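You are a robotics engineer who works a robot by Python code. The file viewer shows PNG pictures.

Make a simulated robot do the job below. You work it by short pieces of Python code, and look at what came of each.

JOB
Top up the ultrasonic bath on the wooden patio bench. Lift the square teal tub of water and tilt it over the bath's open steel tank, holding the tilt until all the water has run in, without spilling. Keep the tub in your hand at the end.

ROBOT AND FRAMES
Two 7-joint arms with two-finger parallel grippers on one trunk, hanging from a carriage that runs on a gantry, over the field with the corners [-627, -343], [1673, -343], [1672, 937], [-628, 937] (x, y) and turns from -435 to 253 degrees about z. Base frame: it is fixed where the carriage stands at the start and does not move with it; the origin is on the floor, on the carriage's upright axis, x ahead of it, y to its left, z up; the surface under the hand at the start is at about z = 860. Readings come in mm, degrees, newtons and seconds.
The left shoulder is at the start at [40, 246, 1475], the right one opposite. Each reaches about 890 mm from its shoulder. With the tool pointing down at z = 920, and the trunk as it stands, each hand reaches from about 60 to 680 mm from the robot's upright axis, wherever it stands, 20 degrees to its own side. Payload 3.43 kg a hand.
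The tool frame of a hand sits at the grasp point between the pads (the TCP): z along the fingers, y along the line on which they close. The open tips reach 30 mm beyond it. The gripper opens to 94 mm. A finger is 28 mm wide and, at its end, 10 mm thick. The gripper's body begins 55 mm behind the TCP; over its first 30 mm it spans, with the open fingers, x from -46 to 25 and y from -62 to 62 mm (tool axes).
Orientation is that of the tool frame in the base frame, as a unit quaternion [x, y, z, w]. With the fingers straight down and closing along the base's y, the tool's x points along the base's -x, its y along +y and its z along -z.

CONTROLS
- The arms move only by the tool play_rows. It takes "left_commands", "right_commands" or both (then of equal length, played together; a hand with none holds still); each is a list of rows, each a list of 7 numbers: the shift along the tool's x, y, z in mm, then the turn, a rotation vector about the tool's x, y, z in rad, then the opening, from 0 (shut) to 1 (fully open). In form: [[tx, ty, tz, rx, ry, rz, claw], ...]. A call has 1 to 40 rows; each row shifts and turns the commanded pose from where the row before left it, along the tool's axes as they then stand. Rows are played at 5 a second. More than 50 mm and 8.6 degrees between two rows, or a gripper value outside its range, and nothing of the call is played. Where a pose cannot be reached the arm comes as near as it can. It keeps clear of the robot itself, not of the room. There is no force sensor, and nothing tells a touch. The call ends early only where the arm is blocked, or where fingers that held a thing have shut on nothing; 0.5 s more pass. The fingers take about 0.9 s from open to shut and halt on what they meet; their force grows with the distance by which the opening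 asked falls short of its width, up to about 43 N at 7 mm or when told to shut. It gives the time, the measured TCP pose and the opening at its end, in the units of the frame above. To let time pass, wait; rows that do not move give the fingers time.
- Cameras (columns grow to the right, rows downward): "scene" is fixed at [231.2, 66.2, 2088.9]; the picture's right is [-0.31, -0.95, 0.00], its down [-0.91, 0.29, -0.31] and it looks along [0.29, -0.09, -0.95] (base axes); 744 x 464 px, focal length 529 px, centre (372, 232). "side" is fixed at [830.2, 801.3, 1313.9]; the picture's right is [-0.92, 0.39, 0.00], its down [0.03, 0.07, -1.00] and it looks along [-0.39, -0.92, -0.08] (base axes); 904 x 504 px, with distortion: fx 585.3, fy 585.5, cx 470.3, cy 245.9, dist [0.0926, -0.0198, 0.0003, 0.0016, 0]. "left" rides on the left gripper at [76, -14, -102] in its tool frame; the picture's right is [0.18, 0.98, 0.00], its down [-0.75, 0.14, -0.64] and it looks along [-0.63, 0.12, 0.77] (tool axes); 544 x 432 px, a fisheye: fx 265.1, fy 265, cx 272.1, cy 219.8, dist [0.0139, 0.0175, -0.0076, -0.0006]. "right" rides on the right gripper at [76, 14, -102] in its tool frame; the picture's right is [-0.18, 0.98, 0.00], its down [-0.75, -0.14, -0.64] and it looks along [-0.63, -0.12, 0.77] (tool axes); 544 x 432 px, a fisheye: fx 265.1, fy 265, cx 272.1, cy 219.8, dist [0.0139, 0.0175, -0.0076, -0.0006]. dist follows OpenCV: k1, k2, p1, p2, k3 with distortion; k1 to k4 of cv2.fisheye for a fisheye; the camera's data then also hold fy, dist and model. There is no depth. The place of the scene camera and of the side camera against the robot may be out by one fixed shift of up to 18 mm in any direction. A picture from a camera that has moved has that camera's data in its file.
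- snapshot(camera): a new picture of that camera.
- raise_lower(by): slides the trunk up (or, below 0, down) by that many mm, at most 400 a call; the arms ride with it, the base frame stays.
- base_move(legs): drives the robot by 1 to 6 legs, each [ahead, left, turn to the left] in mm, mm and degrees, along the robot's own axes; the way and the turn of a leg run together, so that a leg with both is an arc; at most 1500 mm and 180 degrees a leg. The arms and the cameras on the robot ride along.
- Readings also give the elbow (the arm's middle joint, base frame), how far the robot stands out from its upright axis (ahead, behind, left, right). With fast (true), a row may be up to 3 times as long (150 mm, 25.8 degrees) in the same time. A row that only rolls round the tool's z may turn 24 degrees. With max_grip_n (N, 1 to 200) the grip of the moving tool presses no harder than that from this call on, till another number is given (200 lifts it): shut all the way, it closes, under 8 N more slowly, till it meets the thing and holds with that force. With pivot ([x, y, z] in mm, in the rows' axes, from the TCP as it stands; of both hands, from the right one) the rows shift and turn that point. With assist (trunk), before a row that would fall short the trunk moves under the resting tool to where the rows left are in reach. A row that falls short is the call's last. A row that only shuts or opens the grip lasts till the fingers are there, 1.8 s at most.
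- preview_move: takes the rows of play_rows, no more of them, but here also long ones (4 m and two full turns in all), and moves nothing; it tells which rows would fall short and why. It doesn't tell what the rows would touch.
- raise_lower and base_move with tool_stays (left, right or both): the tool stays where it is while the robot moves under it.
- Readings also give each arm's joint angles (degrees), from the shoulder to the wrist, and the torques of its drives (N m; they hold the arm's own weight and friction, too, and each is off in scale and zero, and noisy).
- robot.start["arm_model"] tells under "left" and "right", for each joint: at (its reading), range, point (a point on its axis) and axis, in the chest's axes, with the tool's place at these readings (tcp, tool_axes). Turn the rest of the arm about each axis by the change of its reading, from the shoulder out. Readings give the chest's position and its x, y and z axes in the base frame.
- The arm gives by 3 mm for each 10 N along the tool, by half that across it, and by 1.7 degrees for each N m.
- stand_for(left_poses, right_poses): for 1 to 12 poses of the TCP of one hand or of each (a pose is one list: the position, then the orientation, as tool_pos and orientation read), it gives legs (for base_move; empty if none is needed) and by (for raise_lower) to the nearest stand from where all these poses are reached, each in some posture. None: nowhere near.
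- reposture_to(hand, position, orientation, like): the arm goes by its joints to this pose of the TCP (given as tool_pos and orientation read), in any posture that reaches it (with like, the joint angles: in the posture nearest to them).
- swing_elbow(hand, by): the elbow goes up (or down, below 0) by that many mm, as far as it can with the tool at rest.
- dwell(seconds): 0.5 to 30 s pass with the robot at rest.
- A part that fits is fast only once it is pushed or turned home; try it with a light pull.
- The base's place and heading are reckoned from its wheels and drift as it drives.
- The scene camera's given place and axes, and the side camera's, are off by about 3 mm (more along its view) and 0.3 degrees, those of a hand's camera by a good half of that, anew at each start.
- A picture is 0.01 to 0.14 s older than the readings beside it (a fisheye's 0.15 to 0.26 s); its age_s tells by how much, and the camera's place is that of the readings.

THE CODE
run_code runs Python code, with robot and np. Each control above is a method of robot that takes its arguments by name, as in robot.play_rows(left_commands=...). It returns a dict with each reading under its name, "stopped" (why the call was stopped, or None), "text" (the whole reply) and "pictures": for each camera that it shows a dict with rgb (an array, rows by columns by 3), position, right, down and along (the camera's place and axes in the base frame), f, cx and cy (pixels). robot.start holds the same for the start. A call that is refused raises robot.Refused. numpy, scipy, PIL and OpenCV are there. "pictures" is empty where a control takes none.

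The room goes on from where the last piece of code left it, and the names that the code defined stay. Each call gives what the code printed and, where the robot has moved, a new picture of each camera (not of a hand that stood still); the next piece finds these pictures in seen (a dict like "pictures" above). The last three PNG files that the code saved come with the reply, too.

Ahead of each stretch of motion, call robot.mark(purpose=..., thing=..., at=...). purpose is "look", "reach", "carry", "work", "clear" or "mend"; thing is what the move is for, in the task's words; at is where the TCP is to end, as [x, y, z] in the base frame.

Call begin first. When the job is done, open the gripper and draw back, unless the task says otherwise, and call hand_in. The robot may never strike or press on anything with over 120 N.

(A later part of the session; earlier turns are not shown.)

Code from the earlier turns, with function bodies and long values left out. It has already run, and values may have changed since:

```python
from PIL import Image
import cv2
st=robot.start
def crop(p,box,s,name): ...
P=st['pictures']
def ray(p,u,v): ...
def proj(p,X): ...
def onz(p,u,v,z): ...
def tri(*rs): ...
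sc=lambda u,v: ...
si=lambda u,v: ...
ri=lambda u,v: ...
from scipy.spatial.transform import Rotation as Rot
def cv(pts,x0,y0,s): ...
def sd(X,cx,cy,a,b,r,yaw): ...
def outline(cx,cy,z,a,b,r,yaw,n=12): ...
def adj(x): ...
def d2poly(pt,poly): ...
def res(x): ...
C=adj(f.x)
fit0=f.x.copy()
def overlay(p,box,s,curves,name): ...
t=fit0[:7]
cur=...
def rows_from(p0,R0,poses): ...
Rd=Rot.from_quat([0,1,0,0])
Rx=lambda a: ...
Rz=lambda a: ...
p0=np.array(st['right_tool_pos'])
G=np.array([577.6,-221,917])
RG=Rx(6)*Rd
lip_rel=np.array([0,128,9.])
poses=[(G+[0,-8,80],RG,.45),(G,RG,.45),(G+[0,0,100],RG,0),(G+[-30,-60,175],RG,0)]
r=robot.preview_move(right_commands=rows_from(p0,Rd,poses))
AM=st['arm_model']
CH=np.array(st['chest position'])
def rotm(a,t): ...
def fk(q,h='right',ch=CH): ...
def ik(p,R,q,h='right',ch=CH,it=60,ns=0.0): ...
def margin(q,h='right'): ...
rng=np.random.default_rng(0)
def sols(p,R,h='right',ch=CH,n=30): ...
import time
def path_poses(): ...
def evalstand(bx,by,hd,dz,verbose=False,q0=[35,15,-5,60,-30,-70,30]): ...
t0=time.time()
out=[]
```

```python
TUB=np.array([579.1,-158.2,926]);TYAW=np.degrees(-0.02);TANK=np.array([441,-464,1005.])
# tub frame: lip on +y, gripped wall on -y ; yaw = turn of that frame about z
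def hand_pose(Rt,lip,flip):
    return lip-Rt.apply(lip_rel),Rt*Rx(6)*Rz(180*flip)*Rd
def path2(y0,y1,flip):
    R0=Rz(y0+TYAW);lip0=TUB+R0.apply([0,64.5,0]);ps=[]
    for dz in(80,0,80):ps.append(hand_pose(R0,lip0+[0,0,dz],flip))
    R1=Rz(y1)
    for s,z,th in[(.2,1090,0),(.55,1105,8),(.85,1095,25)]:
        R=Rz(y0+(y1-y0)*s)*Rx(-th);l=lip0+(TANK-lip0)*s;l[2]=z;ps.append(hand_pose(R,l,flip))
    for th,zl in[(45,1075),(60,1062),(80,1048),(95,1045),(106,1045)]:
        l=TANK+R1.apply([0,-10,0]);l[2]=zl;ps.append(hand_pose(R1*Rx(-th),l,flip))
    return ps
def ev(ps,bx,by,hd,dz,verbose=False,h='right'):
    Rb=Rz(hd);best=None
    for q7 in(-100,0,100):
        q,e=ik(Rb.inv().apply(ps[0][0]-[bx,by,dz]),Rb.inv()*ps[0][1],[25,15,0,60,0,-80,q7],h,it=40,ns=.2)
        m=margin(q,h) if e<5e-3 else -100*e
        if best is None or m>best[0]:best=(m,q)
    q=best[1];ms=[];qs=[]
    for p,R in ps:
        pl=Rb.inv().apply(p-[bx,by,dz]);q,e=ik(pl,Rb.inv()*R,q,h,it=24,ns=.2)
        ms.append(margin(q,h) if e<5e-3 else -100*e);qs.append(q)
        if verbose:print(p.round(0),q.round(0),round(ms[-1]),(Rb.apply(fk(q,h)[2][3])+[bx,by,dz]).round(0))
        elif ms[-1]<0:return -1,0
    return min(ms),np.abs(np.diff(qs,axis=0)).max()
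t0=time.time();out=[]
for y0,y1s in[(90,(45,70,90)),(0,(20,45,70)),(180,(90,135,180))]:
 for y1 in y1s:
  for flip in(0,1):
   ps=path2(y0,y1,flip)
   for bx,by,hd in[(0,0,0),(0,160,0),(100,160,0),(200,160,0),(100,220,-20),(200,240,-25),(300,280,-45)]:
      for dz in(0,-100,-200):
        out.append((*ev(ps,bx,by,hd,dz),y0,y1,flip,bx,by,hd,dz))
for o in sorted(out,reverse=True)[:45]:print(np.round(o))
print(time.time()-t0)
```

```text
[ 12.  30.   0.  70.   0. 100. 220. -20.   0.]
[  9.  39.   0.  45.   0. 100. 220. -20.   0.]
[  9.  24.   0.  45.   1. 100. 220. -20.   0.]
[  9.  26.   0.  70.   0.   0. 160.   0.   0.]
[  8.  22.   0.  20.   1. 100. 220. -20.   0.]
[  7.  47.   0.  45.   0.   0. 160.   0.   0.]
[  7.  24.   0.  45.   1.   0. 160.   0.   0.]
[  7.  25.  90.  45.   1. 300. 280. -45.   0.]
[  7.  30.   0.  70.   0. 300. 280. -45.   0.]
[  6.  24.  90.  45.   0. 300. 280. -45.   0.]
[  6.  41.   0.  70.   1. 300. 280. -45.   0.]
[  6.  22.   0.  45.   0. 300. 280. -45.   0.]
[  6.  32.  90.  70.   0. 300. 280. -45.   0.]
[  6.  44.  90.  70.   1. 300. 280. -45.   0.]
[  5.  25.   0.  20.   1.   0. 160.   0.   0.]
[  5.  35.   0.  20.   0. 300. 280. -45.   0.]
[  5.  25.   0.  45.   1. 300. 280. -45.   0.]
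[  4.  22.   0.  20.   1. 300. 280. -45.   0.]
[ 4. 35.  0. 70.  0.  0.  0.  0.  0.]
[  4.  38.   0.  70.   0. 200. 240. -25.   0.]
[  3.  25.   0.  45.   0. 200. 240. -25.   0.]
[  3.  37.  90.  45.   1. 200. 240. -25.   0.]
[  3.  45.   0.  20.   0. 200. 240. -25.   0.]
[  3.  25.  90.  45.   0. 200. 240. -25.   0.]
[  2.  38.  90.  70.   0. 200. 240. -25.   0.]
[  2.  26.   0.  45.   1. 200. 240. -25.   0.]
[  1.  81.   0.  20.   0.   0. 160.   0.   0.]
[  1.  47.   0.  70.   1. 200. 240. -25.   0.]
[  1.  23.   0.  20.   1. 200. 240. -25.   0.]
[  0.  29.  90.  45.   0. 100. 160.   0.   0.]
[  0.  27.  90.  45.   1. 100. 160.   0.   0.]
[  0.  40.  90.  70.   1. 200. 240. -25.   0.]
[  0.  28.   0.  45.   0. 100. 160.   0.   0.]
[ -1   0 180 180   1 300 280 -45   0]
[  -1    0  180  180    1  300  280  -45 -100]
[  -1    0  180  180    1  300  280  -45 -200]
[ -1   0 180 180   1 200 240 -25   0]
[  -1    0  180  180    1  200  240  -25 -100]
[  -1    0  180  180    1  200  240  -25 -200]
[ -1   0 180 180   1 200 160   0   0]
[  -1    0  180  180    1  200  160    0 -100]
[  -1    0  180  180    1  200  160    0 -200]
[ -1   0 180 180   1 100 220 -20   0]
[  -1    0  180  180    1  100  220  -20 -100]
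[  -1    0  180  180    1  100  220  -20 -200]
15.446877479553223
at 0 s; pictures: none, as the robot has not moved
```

```python
ev(path2(90,90,0),0,160,0,0,True);print()
ev(path2(0,0,0),0,230,0,0,True);print()
ev(path2(0,0,0),600,300,-90,0,True);print()
t0=time.time();out=[]
for y0,y1,flip in[(90,90,0),(90,90,1),(0,0,0),(0,0,1),(0,45,0),(0,90,0)]:
   ps=path2(y0,y1,flip);o2=[]
   for hd in(20,0,-20,-40,-60,-90):
     for sx in(0,100,200,300,400):
       for sy in(-300,-200,-100,0,100,200):
         b=np.array([sx,sy,0])-Rz(hd).apply([40,-246,0])
         for dz in(50,-50):
            o2.append((*ev(ps,b[0],b[1],hd,dz),y0,y1,flip,b[0],b[1],hd,dz))
   for o in sorted(o2,reverse=True)[:8]:print(np.round(o))
   print(time.time()-t0)
```

```text
[ 643. -159.  997.] [ 49.   6.   4.  31. -10. -86. -87.] 29 [ 314. -126. 1278.]
[ 643. -159.  917.] [ 58.   6.   3.   2.   0. -66. -95.] -9 [ 343. -123. 1325.]
[ 643. -159.  997.] [161.  -9.  17.  19.  84. 115.  -7.] -460 [ 123.  -40. 1802.]
[ 628. -218. 1081.] [ 65.  10. 147.   2. -68.  98.  21.] -86 [ 327. -163. 1310.]
[ 602. -326. 1114.] [ 62.  23. 147.   2. -84. 112.  -8.] -95 [ 298. -233. 1308.]
[ 572. -418. 1141.] [ 65.  35. 147.   2. -84. 115. -36.] -118 [ 270. -296. 1337.]
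[ 548. -464. 1159.] [ 70.  44. 147.   2. -84. 115. -59.] -148 [ 248. -334. 1370.]
[ 523. -464. 1168.] [ 77.  48. 147.   2. -84. 115. -81.] -168 [ 245. -348. 1400.]
[ 482. -464. 1172.] [ 128.   79.  147.   44.  -84.  113. -137.] -166 [  96. -422. 1486.]
[ 449. -464. 1173.] [ 170.  114.  147.   16.  -84.   89. -168.] -166 [  40. -391. 1322.]
[ 424. -464. 1171.] [ 170.  121.  147.   37.  -84.  115. -172.] -110 [  33. -369. 1286.]

[ 578. -222.  997.] [ 39.  18.  24.  42. -53. -85.  24.] 30 [ 263. -136. 1248.]
[ 578. -222.  917.] [ 42.  19.  15.  25. -27. -70.   2.] 23 [ 274. -135. 1259.]
[ 578. -222.  997.] [ 37.  16.  26.  46. -45. -88.  16.] 27 [ 258. -124. 1238.]
[ 553. -296. 1081.] [  41.   16.   42.   56.  -48. -105.    6.] 10 [ 266. -132. 1248.]
[ 504. -425. 1114.] [  39.   30.   40.   52.  -46. -102.   -3.] 13 [ 240. -202. 1271.]
[ 462. -528. 1141.] [ 32.  42.  30.  54. -44. -89.  -3.] 26 [ 191. -256. 1286.]
[ 441. -571. 1159.] [ 18.  52.  16.  64. -37. -79.   6.] 36 [ 131. -288. 1292.]
[ 441. -546. 1168.] [  8.  59.   2.  77. -27. -81.  17.] 34 [  96. -307. 1307.]
[ 441. -505. 1172.] [ 19.  71. -38.  84.  -9. -90.  28.] 25 [ 106. -330. 1361.]
[ 441. -472. 1173.] [  48.   71.  -81.   83.  -10. -102.   44.] 13 [ 149. -326. 1385.]
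[ 441. -447. 1171.] [  56.   65.  -95.   79.  -17. -110.   54.] 5 [ 179. -312. 1379.]

[ 578. -222.  997.] [  26.  -12.  -22.   66.   12. -100.  -76.] 11 [ 437.   91. 1192.]
[ 578. -222.  917.] [ 28. -14. -19.  49.   4. -85. -70.] 9 [ 442.   81. 1200.]
[ 578. -222.  997.] [  25.  -12.  -21.   66.    5. -100.  -70.] 11 [ 437.   92. 1191.]
[ 553. -296. 1081.] [  40.  -13.  -14.   58.    4. -105.  -75.] 10 [ 439.   27. 1242.]
[ 504. -425. 1114.] [ 63. -11.  -6.  24.   0. -85. -78.] -4 [ 423.  -51. 1355.]
[ 462. -528. 1141.] [ 66.  -8.  -7.  24.   0. -69. -81.] -15 [ 401.  -58. 1365.]
[ 441. -571. 1159.] [ 64.  -5. -10.  24.   0. -49. -79.] -11 [ 388.  -58. 1358.]
[ 441. -546. 1168.] [ 56.  -1. -20.  35.   1. -38. -70.] 22 [ 372.  -38. 1311.]
[ 441. -505. 1172.] [ 40.   7. -32.  58.  13. -26. -65.] 30 [ 329.   21. 1235.]
[ 441. -472. 1173.] [ 35.  10. -40.  63.  27. -11. -63.] 33 [ 314.   49. 1212.]
[ 441. -447. 1171.] [ 32.  10. -43.  60.  36.   2. -61.] 33 [ 317.   61. 1202.]

[ -1.   0.  90.  90.   0. 646. 240. -90.  50.]
[ -1.   0.  90.  90.   0. 646. 240. -90. -50.]
[ -1.   0.  90.  90.   0. 646. 140. -90.  50.]
[ -1.   0.  90.  90.   0. 646. 140. -90. -50.]
[ -1.   0.  90.  90.   0. 646.  40. -90.  50.]
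[ -1.   0.  90.  90.   0. 646.  40. -90. -50.]
[ -1.   0.  90.  90.   0. 646. -60. -90.  50.]
[ -1.   0.  90.  90.   0. 646. -60. -90. -50.]
14.177544355392456
[ 10.  27.  90.  90.   1. 393. 258. -60.  50.]
[  9.  30.  90.  90.   1. 327. 314. -40.  50.]
[  7.  33.  90.  90.   1. 227. 314. -40. -50.]
[  6.  26.  90.  90.   1. 247. 345. -20.  50.]
[  5.  35.  90.  90.   1. 147. 345. -20. -50.]
[  5.  24.  90.  90.   1.  60. 346.   0. -50.]
[  3.  23.  90.  90.   1. -22. 317.  20. -50.]
[ -1.   0.  90.  90.   1. 646. 240. -90.  50.]
29.04481554031372
[  9.  43.   0.   0.   0.  78. 317.  20.  50.]
[  9.  68.   0.   0.   0. 160. 346.   0.  50.]
[  9.  28.   0.   0.   0. 646. 240. -90.  50.]
[  9.  27.   0.   0.   0. 593. 358. -60.  50.]
[  9.  27.   0.   0.   0. 527. 414. -40.  50.]
[  9.  27.   0.   0.   0. 447. 445. -20.  50.]
[  8.  27.   0.   0.   0. 360. 446.   0.  50.]
[  8.  27.   0.   0.   0. 278. 417.  20.  50.]
44.958903074264526
[ 11.  27.   0.   0.   1. 147. 245. -20.  50.]
[ 11.  27.   0.   0.   1.  60. 246.   0.  50.]
[ 11.  27.   0.   0.   1. -22. 217.  20.  50.]
[ 10.  21.   0.   0.   1. 327. 314. -40.  50.]
[  9.  20.   0.   0.   1. 393. 258. -60.  50.]
[  9.  22.   0.   0.   1.  78. 317.  20.  50.]
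[  9.  21.   0.   0.   1. 247. 345. -20.  50.]
[  9.  22.   0.   0.   1. 160. 346.   0.  50.]
60.332114934921265
[ 14.  31.   0.  45.   0. 227. 214. -40.  50.]
[ 14.  32.   0.  45.   0. 147. 245. -20.  50.]
[ 14.  29.   0.  45.   0.  60. 246.   0.  50.]
[ 14.  24.   0.  45.   0. -22. 217.  20.  50.]
[  13.   44.    0.   45.    0. -122.  217.   20.  -50.]
[ 13.  45.   0.  45.   0. -40. 246.   0. -50.]
[ 12.  46.   0.  45.   0.  47. 245. -20. -50.]
[ 11.  22.   0.  45.   0.  78. 317.  20.  50.]
76.24511671066284
[ 14.  38.   0.  90.   0. 227. 214. -40.  50.]
[ 14.  34.   0.  90.   0.  60. 246.   0.  50.]
[ 14.  35.   0.  90.   0. 147. 245. -20.  50.]
[ 14.  33.   0.  90.   0. -22. 217.  20.  50.]
[  8.  56.   0.  90.   0. 393. 258. -60.  50.]
[  7.  61.   0.  90.   0.  78. 317.  20.  50.]
[  6.  40.   0.  90.   0. -22. -83.  20.  50.]
[  6.  37.   0.  90.   0. -40. 146.   0. -50.]
91.53439021110535
at 0 s; pictures: none, as the robot has not moved
```

```python
for y1 in(20,35,50):
    print(y1,[ (b,np.round(ev(path2(0,y1,0),*b))) for b in[(0,230,0,0),(30,240,0,0),(50,250,0,0),(30,270,0,0),(0,200,0,0)]])
ev(path2(0,35,0),30,240,0,0,True)
ch=CH+[30,240,0]
RG=Rz(TYAW)*Rx(6)*Rd
PRE=G-RG.apply([0,0,75])
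print(PRE)
for q in sols(PRE,RG,ch=ch):print(q.round(0),round(margin(q)),fk(q,ch=ch)[2][3].round(0))
qa=np.array(st['right_joint angles'])
qb,e=ik(PRE,RG,[38,28,-5,50,-40,-80,30],ch=ch);print(qb,e)
for s in np.linspace(0,1,11):
    x,R,pts,_=fk(qa+(qb-qa)*s,ch=ch);print(round(s,1),x.round(0),R[:,2].round(2),pts[3].round(0),pts[4].round(0),pts[5].round(0))
```

```text
20 [((0, 230, 0, 0), array([-1,  0])), ((30, 240, 0, 0), array([-1,  0])), ((50, 250, 0, 0), array([ 2., 51.])), ((30, 270, 0, 0), array([ 1., 51.])), ((0, 200, 0, 0), array([-1,  0]))]
35 [((0, 230, 0, 0), array([13., 47.])), ((30, 240, 0, 0), array([ 7., 45.])), ((50, 250, 0, 0), array([ 5., 42.])), ((30, 270, 0, 0), array([11., 42.])), ((0, 200, 0, 0), array([ 9., 51.]))]
50 [((0, 230, 0, 0), array([15., 33.])), ((30, 240, 0, 0), array([ 8., 28.])), ((50, 250, 0, 0), array([ 6., 23.])), ((30, 270, 0, 0), array([13., 27.])), ((0, 200, 0, 0), array([11., 35.]))]
[ 578. -222.  997.] [ 33.  14.  33.  54. -51. -93.  17.] 22 [ 269. -105. 1217.]
[ 578. -222.  917.] [ 34.  20.  19.  36. -40. -73.  13.] 34 [ 272. -132. 1232.]
[ 578. -222.  997.] [ 33.  14.  33.  53. -53. -93.  19.] 22 [ 270. -107. 1219.]
[ 568. -295. 1081.] [  40.   16.   44.   58.  -49. -108.   -2.] 7 [ 291. -121. 1243.]
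[ 546. -418. 1114.] [ 42.  32.  37.  46. -50. -98. -18.] 17 [ 275. -204. 1289.]
[ 521. -512. 1141.] [ 34.  43.  31.  51. -50. -80. -27.] 34 [ 225. -248. 1293.]
[ 502. -552. 1159.] [ 12.  48.  29.  68. -41. -60. -26.] 43 [ 143. -268. 1270.]
[ 488. -531. 1168.] [ -8.  49.  27.  86. -20. -53. -24.] 58 [  68. -271. 1261.]
[ 465. -498. 1172.] [-24.  52.  14.  96.  25. -44. -34.] 42 [  14. -278. 1278.]
[ 445. -470. 1173.] [-23.  48.   3.  94.  52. -31. -48.] 32 [  12. -258. 1254.]
[ 431. -450. 1171.] [-19.  36.   5.  92.  56. -12. -57.] 28 [  10. -208. 1208.]
[ 577.443 -228.838  991.589]
[ 34.  10.  20.  55.  43. -93. -64.] 22 [ 281.  -74. 1217.]
[  71.    7.  102.   38.   73.   -8. -135.] 11 [ 383.  -77. 1361.]
[ 53.  39. -46.  34. -77. -24.  72.] 7 [ 306. -202. 1327.]
[ 33.  16.  32.  51. -52. -91.  18.] 24 [ 269. -114. 1221.]
[ 67.  43. -92.  43. -66.   7.  92.] 18 [ 317. -216. 1372.]
[ 39.  25.  18.  39. -72. -77.  43.] 12 [ 283. -158. 1257.]
[ 44.  32.  -7.  33. -78. -56.  57.] 6 [ 294. -184. 1291.]
[ 29.  10.  28.  61.  -4. -94. -24.] 21 [ 257.  -80. 1201.]
[ 35.008  18.522  29.458  46.746 -60.899 -87.881  27.844] 0.0007121854174977749
0.0 [ 374. -170. 1391.] [ 0. -0. -1.] [  92. -263. 1698.] [ 341. -136. 1643.] [ 373. -170. 1581.]
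0.1 [ 448. -201. 1419.] [ 0.32  0.05 -0.95] [  84. -300. 1647.] [ 345. -188. 1661.] [ 387. -210. 1599.]
0.2 [ 506. -249. 1450.] [ 0.58  0.05 -0.82] [  83. -327. 1589.] [ 346. -247. 1664.] [ 396. -258. 1606.]
0.3 [ 544. -312. 1469.] [ 0.74 -0.02 -0.67] [  90. -342. 1528.] [ 345. -307. 1649.] [ 403. -308. 1597.]
0.4 [ 565. -381. 1462.] [ 0.81 -0.14 -0.57] [ 104. -345. 1466.] [ 346. -362. 1615.] [ 410. -356. 1570.]
0.5 [ 574. -442. 1421.] [ 0.8  -0.25 -0.54] [ 125. -336. 1408.] [ 354. -408. 1561.] [ 422. -394. 1525.]
0.6 [ 577. -479. 1348.] [ 0.72 -0.33 -0.61] [ 151. -314. 1354.] [ 369. -436. 1491.] [ 440. -417. 1463.]
0.7 [ 580. -479. 1252.] [ 0.6  -0.32 -0.73] [ 181. -281. 1308.] [ 394. -440. 1410.] [ 466. -417. 1391.]
0.8 [ 583. -434. 1149.] [ 0.44 -0.23 -0.87] [ 213. -238. 1272.] [ 428. -418. 1326.] [ 500. -391. 1314.]
0.9 [ 584. -348. 1057.] [ 0.24 -0.07 -0.97] [ 245. -187. 1246.] [ 467. -365. 1247.] [ 539. -334. 1242.]
1.0 [ 577. -229.  992.] [ 0.    0.1  -0.99] [ 274. -129. 1232.] [ 507. -284. 1180.] [ 577. -249. 1181.]
at 0 s; pictures: none, as the robot has not moved
```

```python
ch=CH+[0,245,0]
box=np.array([[x,y,z] for x in(-46,25) for y in(-62,62) for z in(-85,-55)]+[[0,57,30],[0,-57,30],[105,14,-102],[90,45,-110],[90,-20,-110]])
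for q0 in([29,10,28,61,-4,-94,-24],[34,10,20,55,43,-93,-64],[33,16,32,51,-30,-91,0],[53,39,-46,34,-70,-24,72]):
    qb,e=ik(PRE,RG,q0,ch=ch);ys=[];dev=[];a=fk(qa,ch=ch)[0]
    for s in np.linspace(0,1,21):
        x,R,pts,_=fk(qa+(qb-qa)*s,ch=ch);ys.append((x+box@R.T)[:,1].min());dev.append(np.linalg.norm(np.cross(x-a,(PRE-a)/np.linalg.norm(PRE-a))))
    print(qb.round(0),round(e,4),round(min(ys)),round(max(dev)))
ev(path2(0,40,0),0,245,0,0,True)
crop(P['scene'],(620,0,744,150),6,'a.png');crop(P['right'],(0,40,160,300),4,'b.png');crop(P['side'],(300,20,560,210),4,'c.png')
```

```text
[ 36.  13.  26.  50.  -3. -90. -23.] 0.0002 -593 404
[ 42.  10.  23.  43.  39. -87. -61.] 0.0005 -658 474
[ 37.  16.  27.  46. -29. -89.  -1.] 0.0001 -577 378
[ 63.  28. -27.   2. -65. -41.  43.] 0.0004 -556 305
[ 578. -222.  997.] [ 40.  20.  23.  39. -52. -84.  23.] 31 [ 265. -132. 1256.]
[ 578. -222.  917.] [ 43.  19.  18.  23. -19. -71.  -7.] 21 [ 278. -121. 1263.]
[ 578. -222.  997.] [ 37.  16.  27.  47. -36. -89.   6.] 26 [ 257. -108. 1236.]
[ 570. -295. 1081.] [  44.   21.   36.   46.  -45. -100.   -3.] 15 [ 275. -142. 1273.]
[ 552. -416. 1114.] [ 52.  37.  23.  30. -42. -88. -23.] 27 [ 264. -216. 1335.]
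[ 529. -508. 1141.] [ 43.  46.  18.  39. -45. -73. -31.] 37 [ 219. -251. 1328.]
[ 510. -546. 1159.] [ 20.  51.  20.  60. -41. -54. -28.] 43 [ 139. -271. 1292.]
[ 494. -527. 1168.] [ -2.  52.  21.  80. -22. -48. -24.] 62 [  63. -274. 1273.]
[ 467. -495. 1172.] [-19.  52.  13.  91.  19. -39. -33.] 47 [   4. -273. 1274.]
[ 446. -470. 1173.] [-20.  48.   3.  91.  44. -27. -44.] 40 [  -5. -255. 1253.]
[ 430. -451. 1171.] [-17.  40.   3.  88.  52. -11. -51.] 32 [  -6. -219. 1218.]
at 0 s; pictures: a.png, b.png, c.png
```

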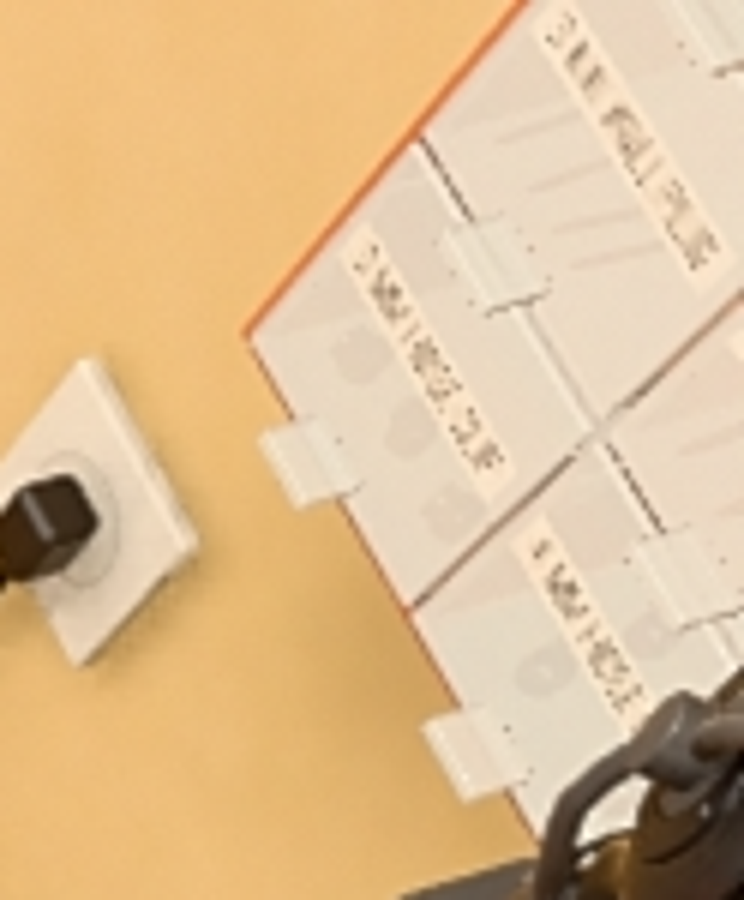

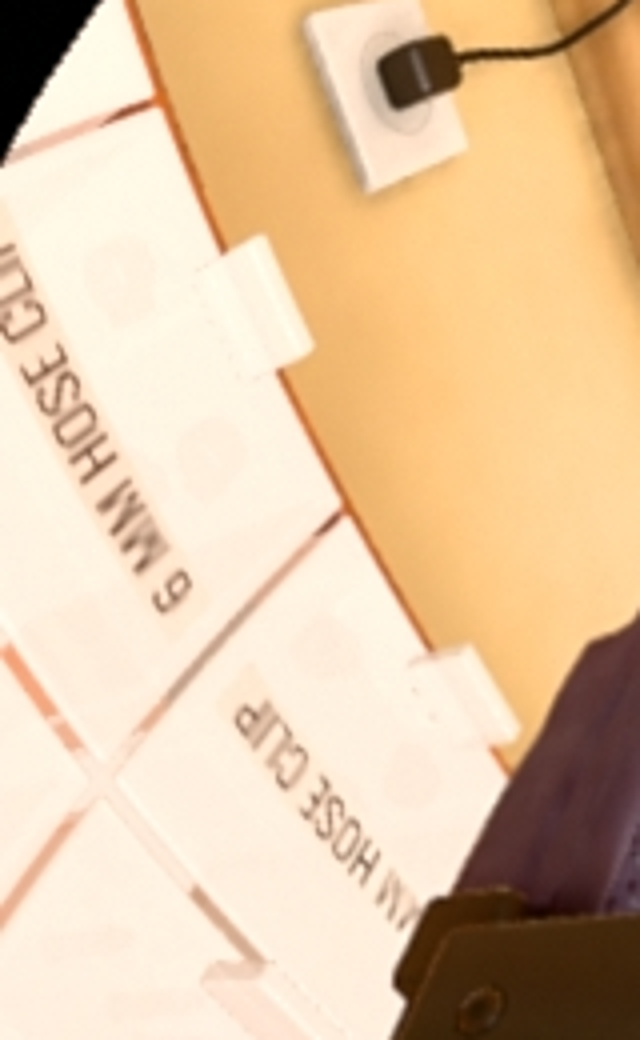

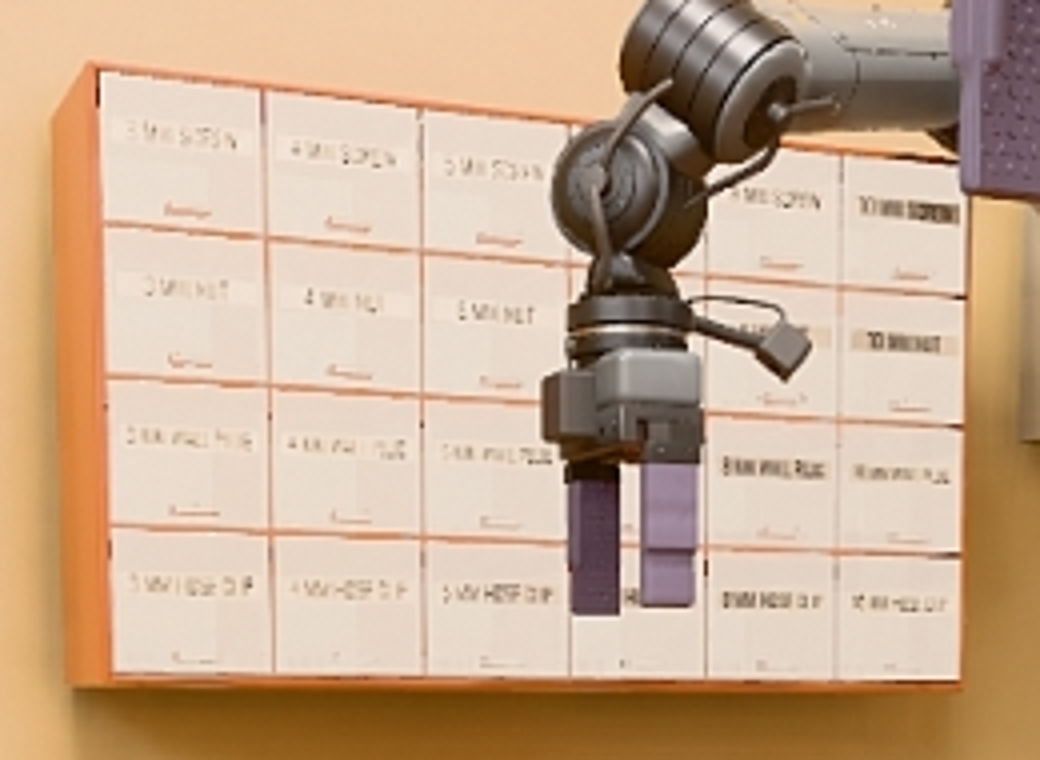

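```python
robot.mark(purpose="reach",thing="square teal tub of water",at=[float(v) for v in G])
r=robot.base_move(legs=[[15,240,0]]);print(r['text'])
def cur(r):return np.array(r['right_tool_pos'],float),Rot.from_quat(r['right_orientation'])
p0,R0=cur(r)
ps=[(PRE,RG,.45)]+[(p,R,.45) for p,R in path2(0,40,0)[1:]]
print(robot.preview_move(right_commands=rows_from(p0,R0,ps))['text'])
```

```text
clock: 2.0
left_tool_pos: [555.5, 614.4, 1448.5]
left_orientation: [-0.001, 1.0, 0.0, 0.0]
left_gripper_width: 94.2
left_joint angles: [141.8, 31.7, -143.2, 75.9, -83.6, 45.2, 116.1]
left_joint torques: [19.43, -4.43, 6.92, -5.58, 0.05, 0.0, 0.13]
left_elbow: [259.1, 648.3, 1696.4]
right_tool_pos: [359.6, -168.9, 1389.2]
right_orientation: [-0.001, 1.0, 0.0, 0.0]
right_gripper_width: 93.8
right_joint angles: [2.5, 130.2, 7.3, 125.6, -70.8, 37.2, 133.8]
right_joint torques: [4.89, 8.57, 7.16, -7.1, -0.04, -0.06, -0.07]
right_elbow: [77.9, -260.3, 1697.2]
trunk travel left (down, up): [-628.0, 153.0]
robot x, y, heading: [18.7, 240.6, -0.1]
stands out: [592.0, 94.0, 490.0, 587.0]
chest position: [15.1, 238.8, 1474.2]
chest axes: [[1.0, 0.0016, 0.0], [-0.0016, 1.0, 0.0001], [0.0, -0.0001, 1.0]]
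right hand would fall short: row 1, 2, 3, 4, 5, 6, 11 (row 1: joint 1, 2 at its end (1 is at the shoulder); short by 95.0 mm and 1.0 degrees; another posture of the arm reaches the last pose; with assist the robot looks for a place from which the rows are in reach)
at 2 s; pictures: scene, right, left, side
```

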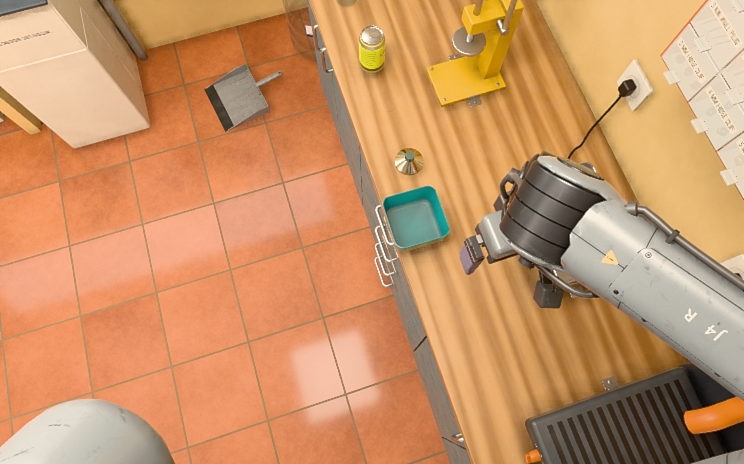

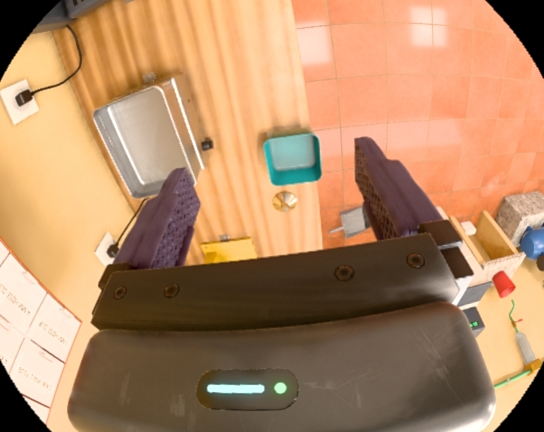

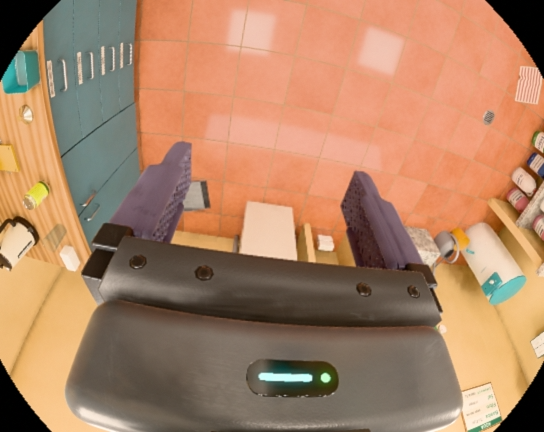

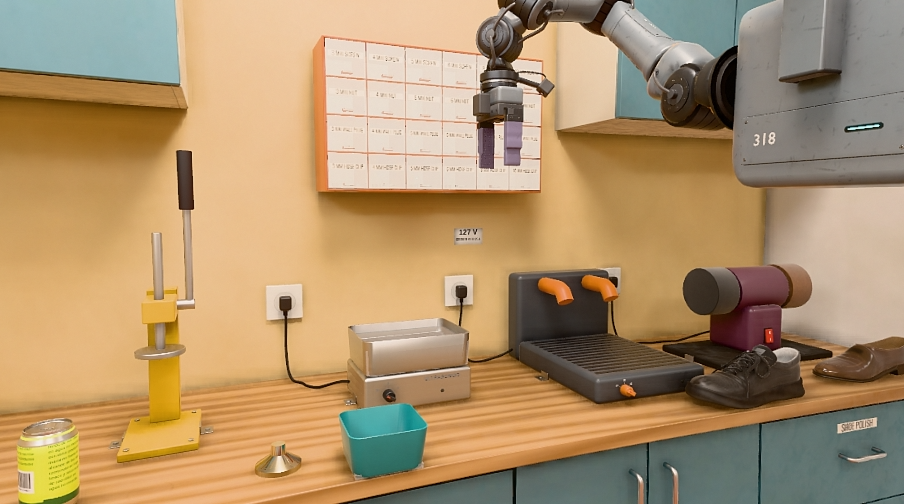

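```python
pic1=seen['right']
ch=np.array(r['chest position'])
PRE2=G-RG.apply([0,0,165])
qb,e=ik(PRE2,RG,[45,25,15,42,-60,-85,35],ch=ch);print(PRE2,qb,e)
r=robot.reposture_to(hand='right',position=[float(v) for v in PRE2],orientation=[float(v) for v in RG.as_quat()],like=[float(v) for v in qb]);print(r['text'])
```

```text
[ 577.255 -238.244 1081.096] [  47.888   15.735   47.087   43.199  -84.    -110.45    42.677] 0.0007891948499918976
Traceback (most recent call last):
  File "code12", line 6, in <module>
    r=robot.reposture_to(hand='right',position=[float(v) for v in PRE2],orientation=[float(v) for v in RG.as_quat()],like=[float(v) for v in qb]);print(r['text'])
Refused: it found no way there; nothing moved
at 2 s; pictures: scene, side
```

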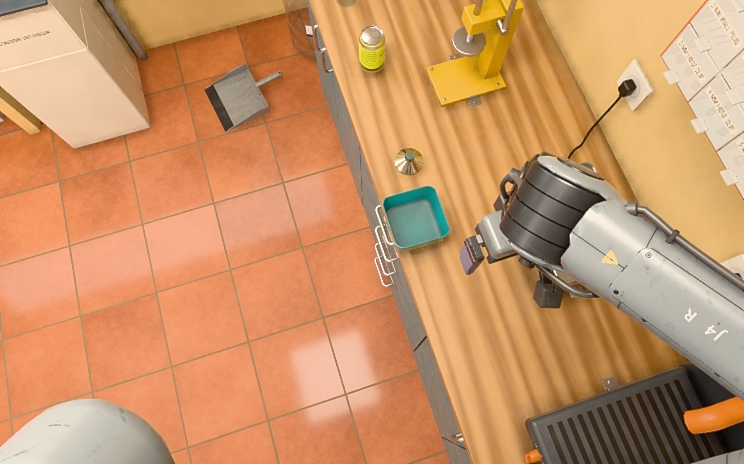

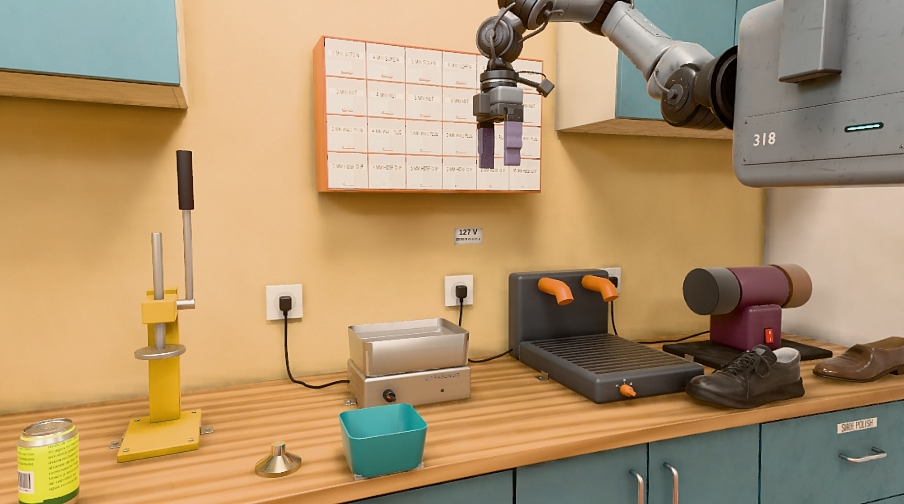

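```python
rg=np.array(AM['right']['range']);a=fk(qa,ch=ch)[0]
def sweep(qb,tp):
    ys=[];dev=[];zs=[]
    for s in np.linspace(0,1,21):
        x,R,pts,_=fk(qa+(qb-qa)*s,ch=ch);ys.append((x+box@R.T)[:,1].min());d=tp-a;u=np.clip((x-a)@d/(d@d),0,1);dev.append(np.linalg.norm(x-a-u*d));zs.append(x[2])
    return round(min(ys)),round(max(dev)),round(min(zs))
for tp in(PRE2,np.array([520,-260,1130.])):
    out=[]
    for i in range(250):
        q,e=ik(tp,RG,rng.uniform(rg[:,0],rg[:,1]),ch=ch)
        if e<3e-3 and all(np.abs(q-o).max()>14 for o in out):out.append(q)
    print(tp)
    for q in sorted(out,key=lambda q:q[2]):print(q.round(0),round(margin(q)),fk(q,ch=ch)[2][3].round(0),sweep(q,tp))
```

```text
[ 577.255 -238.244 1081.096]
[  98.   43. -140.   61.  -48.   31.  117.] 7 [ 315. -226. 1487.] (-361, 121, 1039)
[  90.   46. -122.   57.  -61.   23.  106.] 23 [ 308. -234. 1460.] (-382, 93, 1055)
[ 77.  47. -92.  49. -75.   7.  94.] 9 [ 301. -236. 1418.] (-416, 118, 1072)
[ 68.  46. -70.  44. -83.  -8.  86.] 1 [ 298. -230. 1390.] (-440, 143, 1080)
[  45.   19.   -2.   46.   80. -111.  -91.] 4 [ 304. -116. 1269.] (-651, 471, 1081)
[  37.   17.    8.   61.   51. -108.  -66.] 7 [ 275. -109. 1235.] (-601, 422, 1081)
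[  34.   14.   16.   66.   29. -107.  -48.] 8 [ 263.  -99. 1221.] (-577, 395, 1081)
[  34.   11.   27.   69.   -3. -106.  -24.] 9 [ 262.  -87. 1216.] (-556, 368, 1081)
[  37.   10.   37.   65.  -35. -107.   -0.] 8 [ 275.  -85. 1226.] (-553, 353, 1081)
[  41.   11.   43.   59.  -56. -109.   17.] 6 [ 288.  -92. 1241.] (-562, 352, 1081)
[  47.   15.   47.   45.  -81. -111.   40.] 3 [ 305. -117. 1271.] (-579, 359, 1081)
[  78.    5.   94.   44.   84.  -10. -138.] 0 [ 382.  -67. 1403.] (-804, 684, 1077)
[  85.    6.  112.   50.   75.    7. -146.] 9 [ 387.  -71. 1435.] (-783, 711, 1067)
[  98.   12.  140.   60.   52.   29. -166.] 6 [ 383.  -95. 1494.] (-697, 742, 1048)
[ 520. -260. 1130.]
[ 113.   54. -147.   79.  -52.   25.  116.] 0 [ 259. -273. 1534.] (-352, 108, 1097)
[ 102.   60. -125.   75.  -65.   18.  108.] 19 [ 247. -287. 1496.] (-375, 81, 1114)
[  92.   62. -108.   73.  -73.   12.  103.] 11 [ 242. -292. 1471.] (-389, 90, 1123)
[ 79.  62. -88.  71. -80.   4.  99.] 4 [ 237. -293. 1441.] (-403, 101, 1129)
[-57. 147.  -8.  84.  -6.  36. 145.] 0 [ 309. -196. 1601.] (-332, 29, 1130)
[-57. 139.   4.  83. -23.  34. 135.] 8 [ 289. -227. 1587.] (-331, 34, 1130)
[-61. 131.  20.  81. -42.  30. 123.] 5 [ 269. -258. 1558.] (-331, 43, 1130)
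[  87.    0.  101.   69.   84.   -1. -158.] 0 [ 393.  -39. 1453.] (-728, 682, 1125)
[ 104.    6.  128.   77.   61.   21. -172.] 0 [ 384.  -69. 1534.] (-654, 722, 1106)
[115.  16. 147.  82.  35.  32. 171.] 0 [ 358. -116. 1585.] (-596, 742, 1077)
at 2 s; pictures: none, as the robot has not moved
```

```python
from scipy.spatial.transform import Slerp
def dense(ps,step=25,ang=5):
    out=[]
    for (p,R),(p2,R2) in zip(ps[:-1],ps[1:]):
        n=int(np.ceil(max(np.linalg.norm(p2-p)/step,np.degrees((R.inv()*R2).magnitude())/ang,1)))
        for i in range(1,n+1):out.append((p+(p2-p)*i/n,R*Rot.from_rotvec((R.inv()*R2).as_rotvec()*i/n),i==n))
    return out
def follow(ps,q,ch,verbose=False):
    ms=[];qs=[]
    for p,R,k in dense(ps):
        q,e=ik(p,R,q,ch=ch,it=12,ns=.15);ms.append(margin(q) if e<5e-3 else -100*e);qs.append(q)
        if verbose and k:print(p.round(0),q.round(0),round(ms[-1]),fk(q,ch=ch)[2][3].round(0))
    return round(min(ms)),round(np.abs(np.diff(qs,axis=0)).max())
qb,_=ik(PRE2,RG,[86,46,-113,55,-65,18,102],ch=ch)
for y1 in(-20,0,20,40,60,90):
    print(y1,[follow([(PRE2,RG)]+path2(0,y1,0),qb,ch+[0,0,dz]) for dz in(30,0,-100,-200)])
for y1 in(0,40):follow([(PRE2,RG)]+path2(0,y1,0),qb,ch,True);print()
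```

```text
-20 [(-20, 17), (-30, 20), (-77, 7), (-129, 5)]
0 [(1, 17), (-4, 26), (-100, 12), (-137, 8)]
20 [(-57, 37), (-143, 140), (-119, 43), (0, 37)]
40 [(-9, 17), (-11, 11), (-8, 13), (-23, 15)]
60 [(-1, 17), (2, 11), (0, 10), (-45, 13)]
90 [(-14, 17), (-9, 11), (-12, 11), (-57, 11)]
[ 578. -222.  997.] [  75.   40. -110.   44.  -59.   19.  101.] 25 [ 321. -203. 1392.]
[ 578. -222.  917.] [  65.   25. -126.   19.  -45.   37.  106.] 17 [ 334. -130. 1323.]
[ 578. -222.  997.] [  74.   40. -108.   43.  -60.   17.   99.] 24 [ 320. -203. 1389.]
[ 553. -296. 1081.] [  84.   52. -110.   50.  -69.   18.   92.] 15 [ 287. -254. 1440.]
[ 504. -425. 1114.] [  89.   58. -117.   42.  -70.   18.   78.] 14 [ 260. -278. 1457.]
[ 462. -528. 1141.] [  91.   65. -114.   44.  -67.   -1.   72.] 17 [ 223. -303. 1464.]
[ 441. -571. 1159.] [  87.   73. -107.   57.  -63.  -28.   74.] 21 [ 180. -323. 1459.]
[ 441. -546. 1168.] [  82.   75. -103.   69.  -65.  -49.   84.] 19 [ 172. -326. 1451.]
[ 441. -505. 1172.] [ 70.  68. -94.  72. -80. -74. 105.] 4 [ 201. -309. 1418.]
[ 441. -472. 1173.] [  37.   66.  -55.   76.  -63. -104.   84.] 11 [ 167. -305. 1353.]
[ 441. -447. 1171.] [  41.   64.  -69.   76.  -49. -113.   78.] 2 [ 178. -300. 1351.]

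[ 578. -222.  997.] [  75.   40. -110.   44.  -59.   19.  101.] 25 [ 321. -203. 1392.]
[ 578. -222.  917.] [  65.   25. -126.   19.  -45.   37.  106.] 17 [ 334. -130. 1323.]
[ 578. -222.  997.] [  74.   40. -108.   43.  -60.   17.   99.] 24 [ 320. -203. 1389.]
[ 570. -295. 1081.] [  85.   45. -115.   41.  -68.   25.   82.] 16 [ 312. -227. 1437.]
[ 552. -416. 1114.] [  87.   43. -135.   25.  -63.   38.   61.] 12 [ 317. -222. 1439.]
[ 529. -508. 1141.] [  91.   61. -117.   41.  -57.    7.   42.] 27 [ 242. -291. 1463.]
[ 510. -546. 1159.] [  84.   80. -104.   66.  -40.  -16.   34.] 43 [ 143. -336. 1458.]
[ 494. -527. 1168.] [  76.   89. -101.   83.  -21.  -33.   33.] 46 [  91. -345. 1459.]
[ 467. -495. 1172.] [  58.   90. -102.   94.   22.  -51.   16.] 45 [  75. -346. 1454.]
[ 446. -470. 1173.] [  43.   82. -103.   90.   66.  -55.   -9.] 18 [ 103. -339. 1413.]
[ 430. -451. 1171.] [ 25.  73. -89.  82.  84. -50. -26.] -11 [ 111. -322. 1357.]
at 2 s; pictures: none, as the robot has not moved
```

```python
qb,e=ik(PRE2,RG,[79,47,-97,50,-73,9,96],ch=ch)
r=robot.reposture_to(hand='right',position=[float(v) for v in PRE2],orientation=[float(v) for v in RG.as_quat()],like=[float(v) for v in qb]);print(r['text'])
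p0,R0=cur(r)
for y1 in(-10,0,10,20,30,45,60,75,90):
    ps=[(p,R,.45) for p,R in path2(0,y1,0)]
    print(y1,robot.preview_move(right_commands=rows_from(p0,R0,ps))['text'])
```

```text
clock: 5.7
left_tool_pos: [555.5, 614.8, 1448.5]
left_orientation: [-0.001, 1.0, 0.0, 0.0]
left_gripper_width: 94.2
left_joint angles: [141.8, 31.6, -143.2, 75.8, -83.7, 45.2, 116.0]
left_joint torques: [19.03, -3.6, 7.07, -5.66, 0.08, 0.04, 0.14]
left_elbow: [259.1, 648.3, 1696.4]
right_tool_pos: [576.5, -237.5, 1081.1]
right_orientation: [0.009, 0.999, 0.05, 0.001]
right_gripper_width: 93.8
right_joint angles: [79.9, 47.9, -98.3, 51.5, -72.7, 10.1, 95.8]
right_joint torques: [13.86, 1.29, 7.3, -2.2, -0.18, 0.13, -0.15]
right_elbow: [300.6, -236.0, 1426.3]
trunk travel left (down, up): [-628.0, 153.0]
robot x, y, heading: [18.8, 241.1, -0.1]
stands out: [607.0, 94.0, 490.0, 548.0]
chest position: [15.1, 239.3, 1474.0]
chest axes: [[1.0, 0.0016, -0.0001], [-0.0016, 1.0, 0.0], [0.0001, 0.0, 1.0]]
-10 right hand would fall short: row 10, 11 (row 10: joint 3, 5 at its end (1 is at the shoulder); short by 31.0 mm and 15.0 degrees; another posture of the arm reaches the last pose; with assist the robot looks for a place from which the rows are in reach)
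0 right hand would fall short: row 10, 11 (row 10: joint 3, 5 at its end (1 is at the shoulder); short by 21.0 mm and 10.0 degrees; another posture of the arm reaches the last pose; with assist the robot looks for a place from which the rows are in reach)
10 every row is in reach
20 right hand would fall short: row 11 (row 11: joint 3, 5 at its end (1 is at the shoulder); short by 17.0 mm and 8.0 degrees; another posture of the arm reaches the last pose; with assist the robot looks for a place from which the rows are in reach)
30 right hand would fall short: row 11 (row 11: joint 3, 5 at its end (1 is at the shoulder); short by 15.0 mm and 7.0 degrees; another posture of the arm reaches the last pose; with assist the robot looks for a place from which the rows are in reach)
45 right hand would fall short: row 11 (row 11: joint 5 at its end (1 is at the shoulder); short by 4.0 mm and 2.0 degrees; another posture of the arm reaches the last pose; with assist the robot looks for a place from which the rows are in reach)
60 every row is in reach
75 every row is in reach
90 right hand would fall short: row 5 (row 5: joint 3 at its end (1 is at the shoulder); short by 18.0 mm and 5.0 degrees; another posture of the arm reaches the last pose; with assist the robot looks for a place from which the rows are in reach)
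at 6 s; pictures: scene, right, side
```

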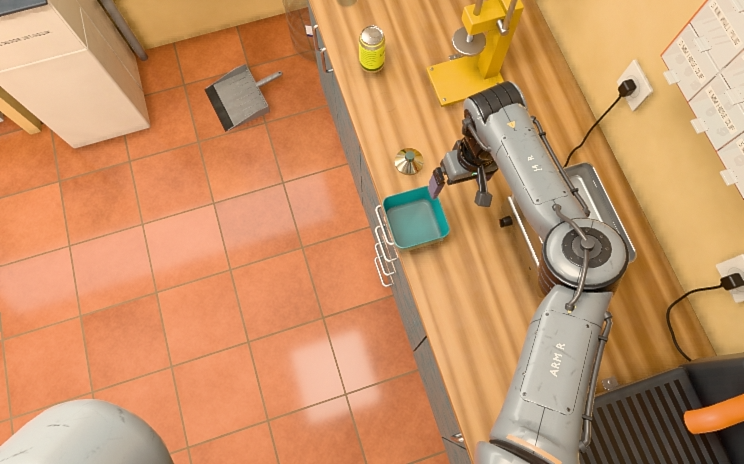

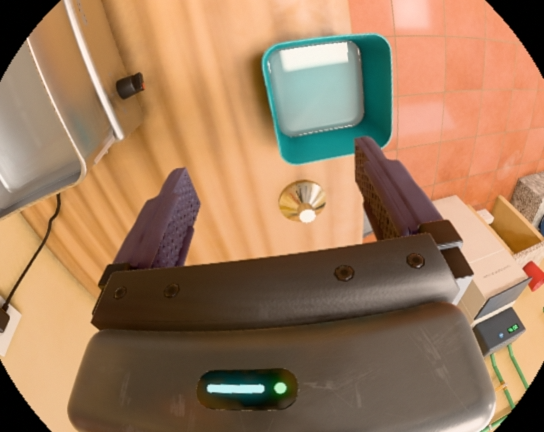

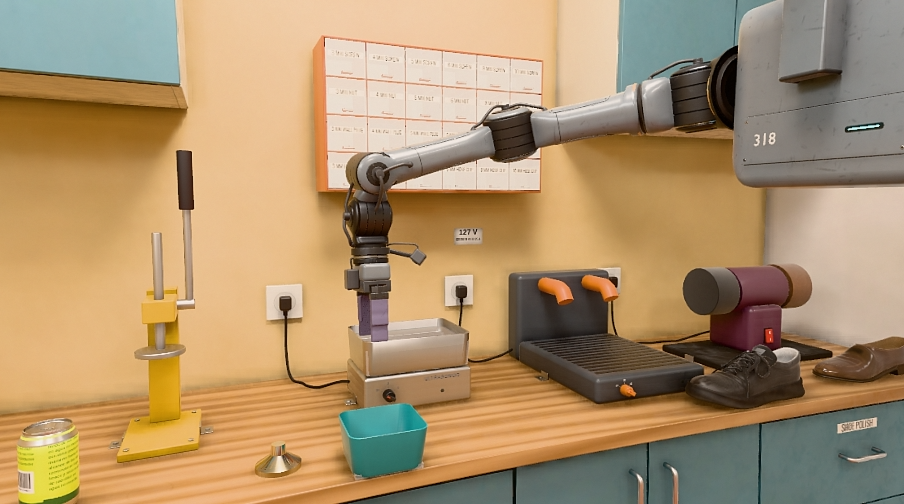

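```python
pic2=seen['right'];side2=seen['side'];scene2=seen['scene']
cur_=[(outline(*fit0[:7]),(255,0,0)),(outline(*fit0[7:14]),(255,0,0))]
overlay(pic2,(245,20,405,180),6,cur_,'a.png')
overlay(pic1,(80,60,340,215),5,cur_,'b.png')
p0,R0=cur(r)
tips=np.array([[x,y,z] for y in(-47,47,57,-57) for x in np.linspace(-14,14,8) for z in(30,)])
s=dict(C['side']);s['rgb']=side2['rgb']
overlay(s,(330,250,430,360),8,[(p0+R0.apply(tips),(0,255,0))],'c.png')
```

```text
at 6 s; pictures: a.png, b.png, c.png
```

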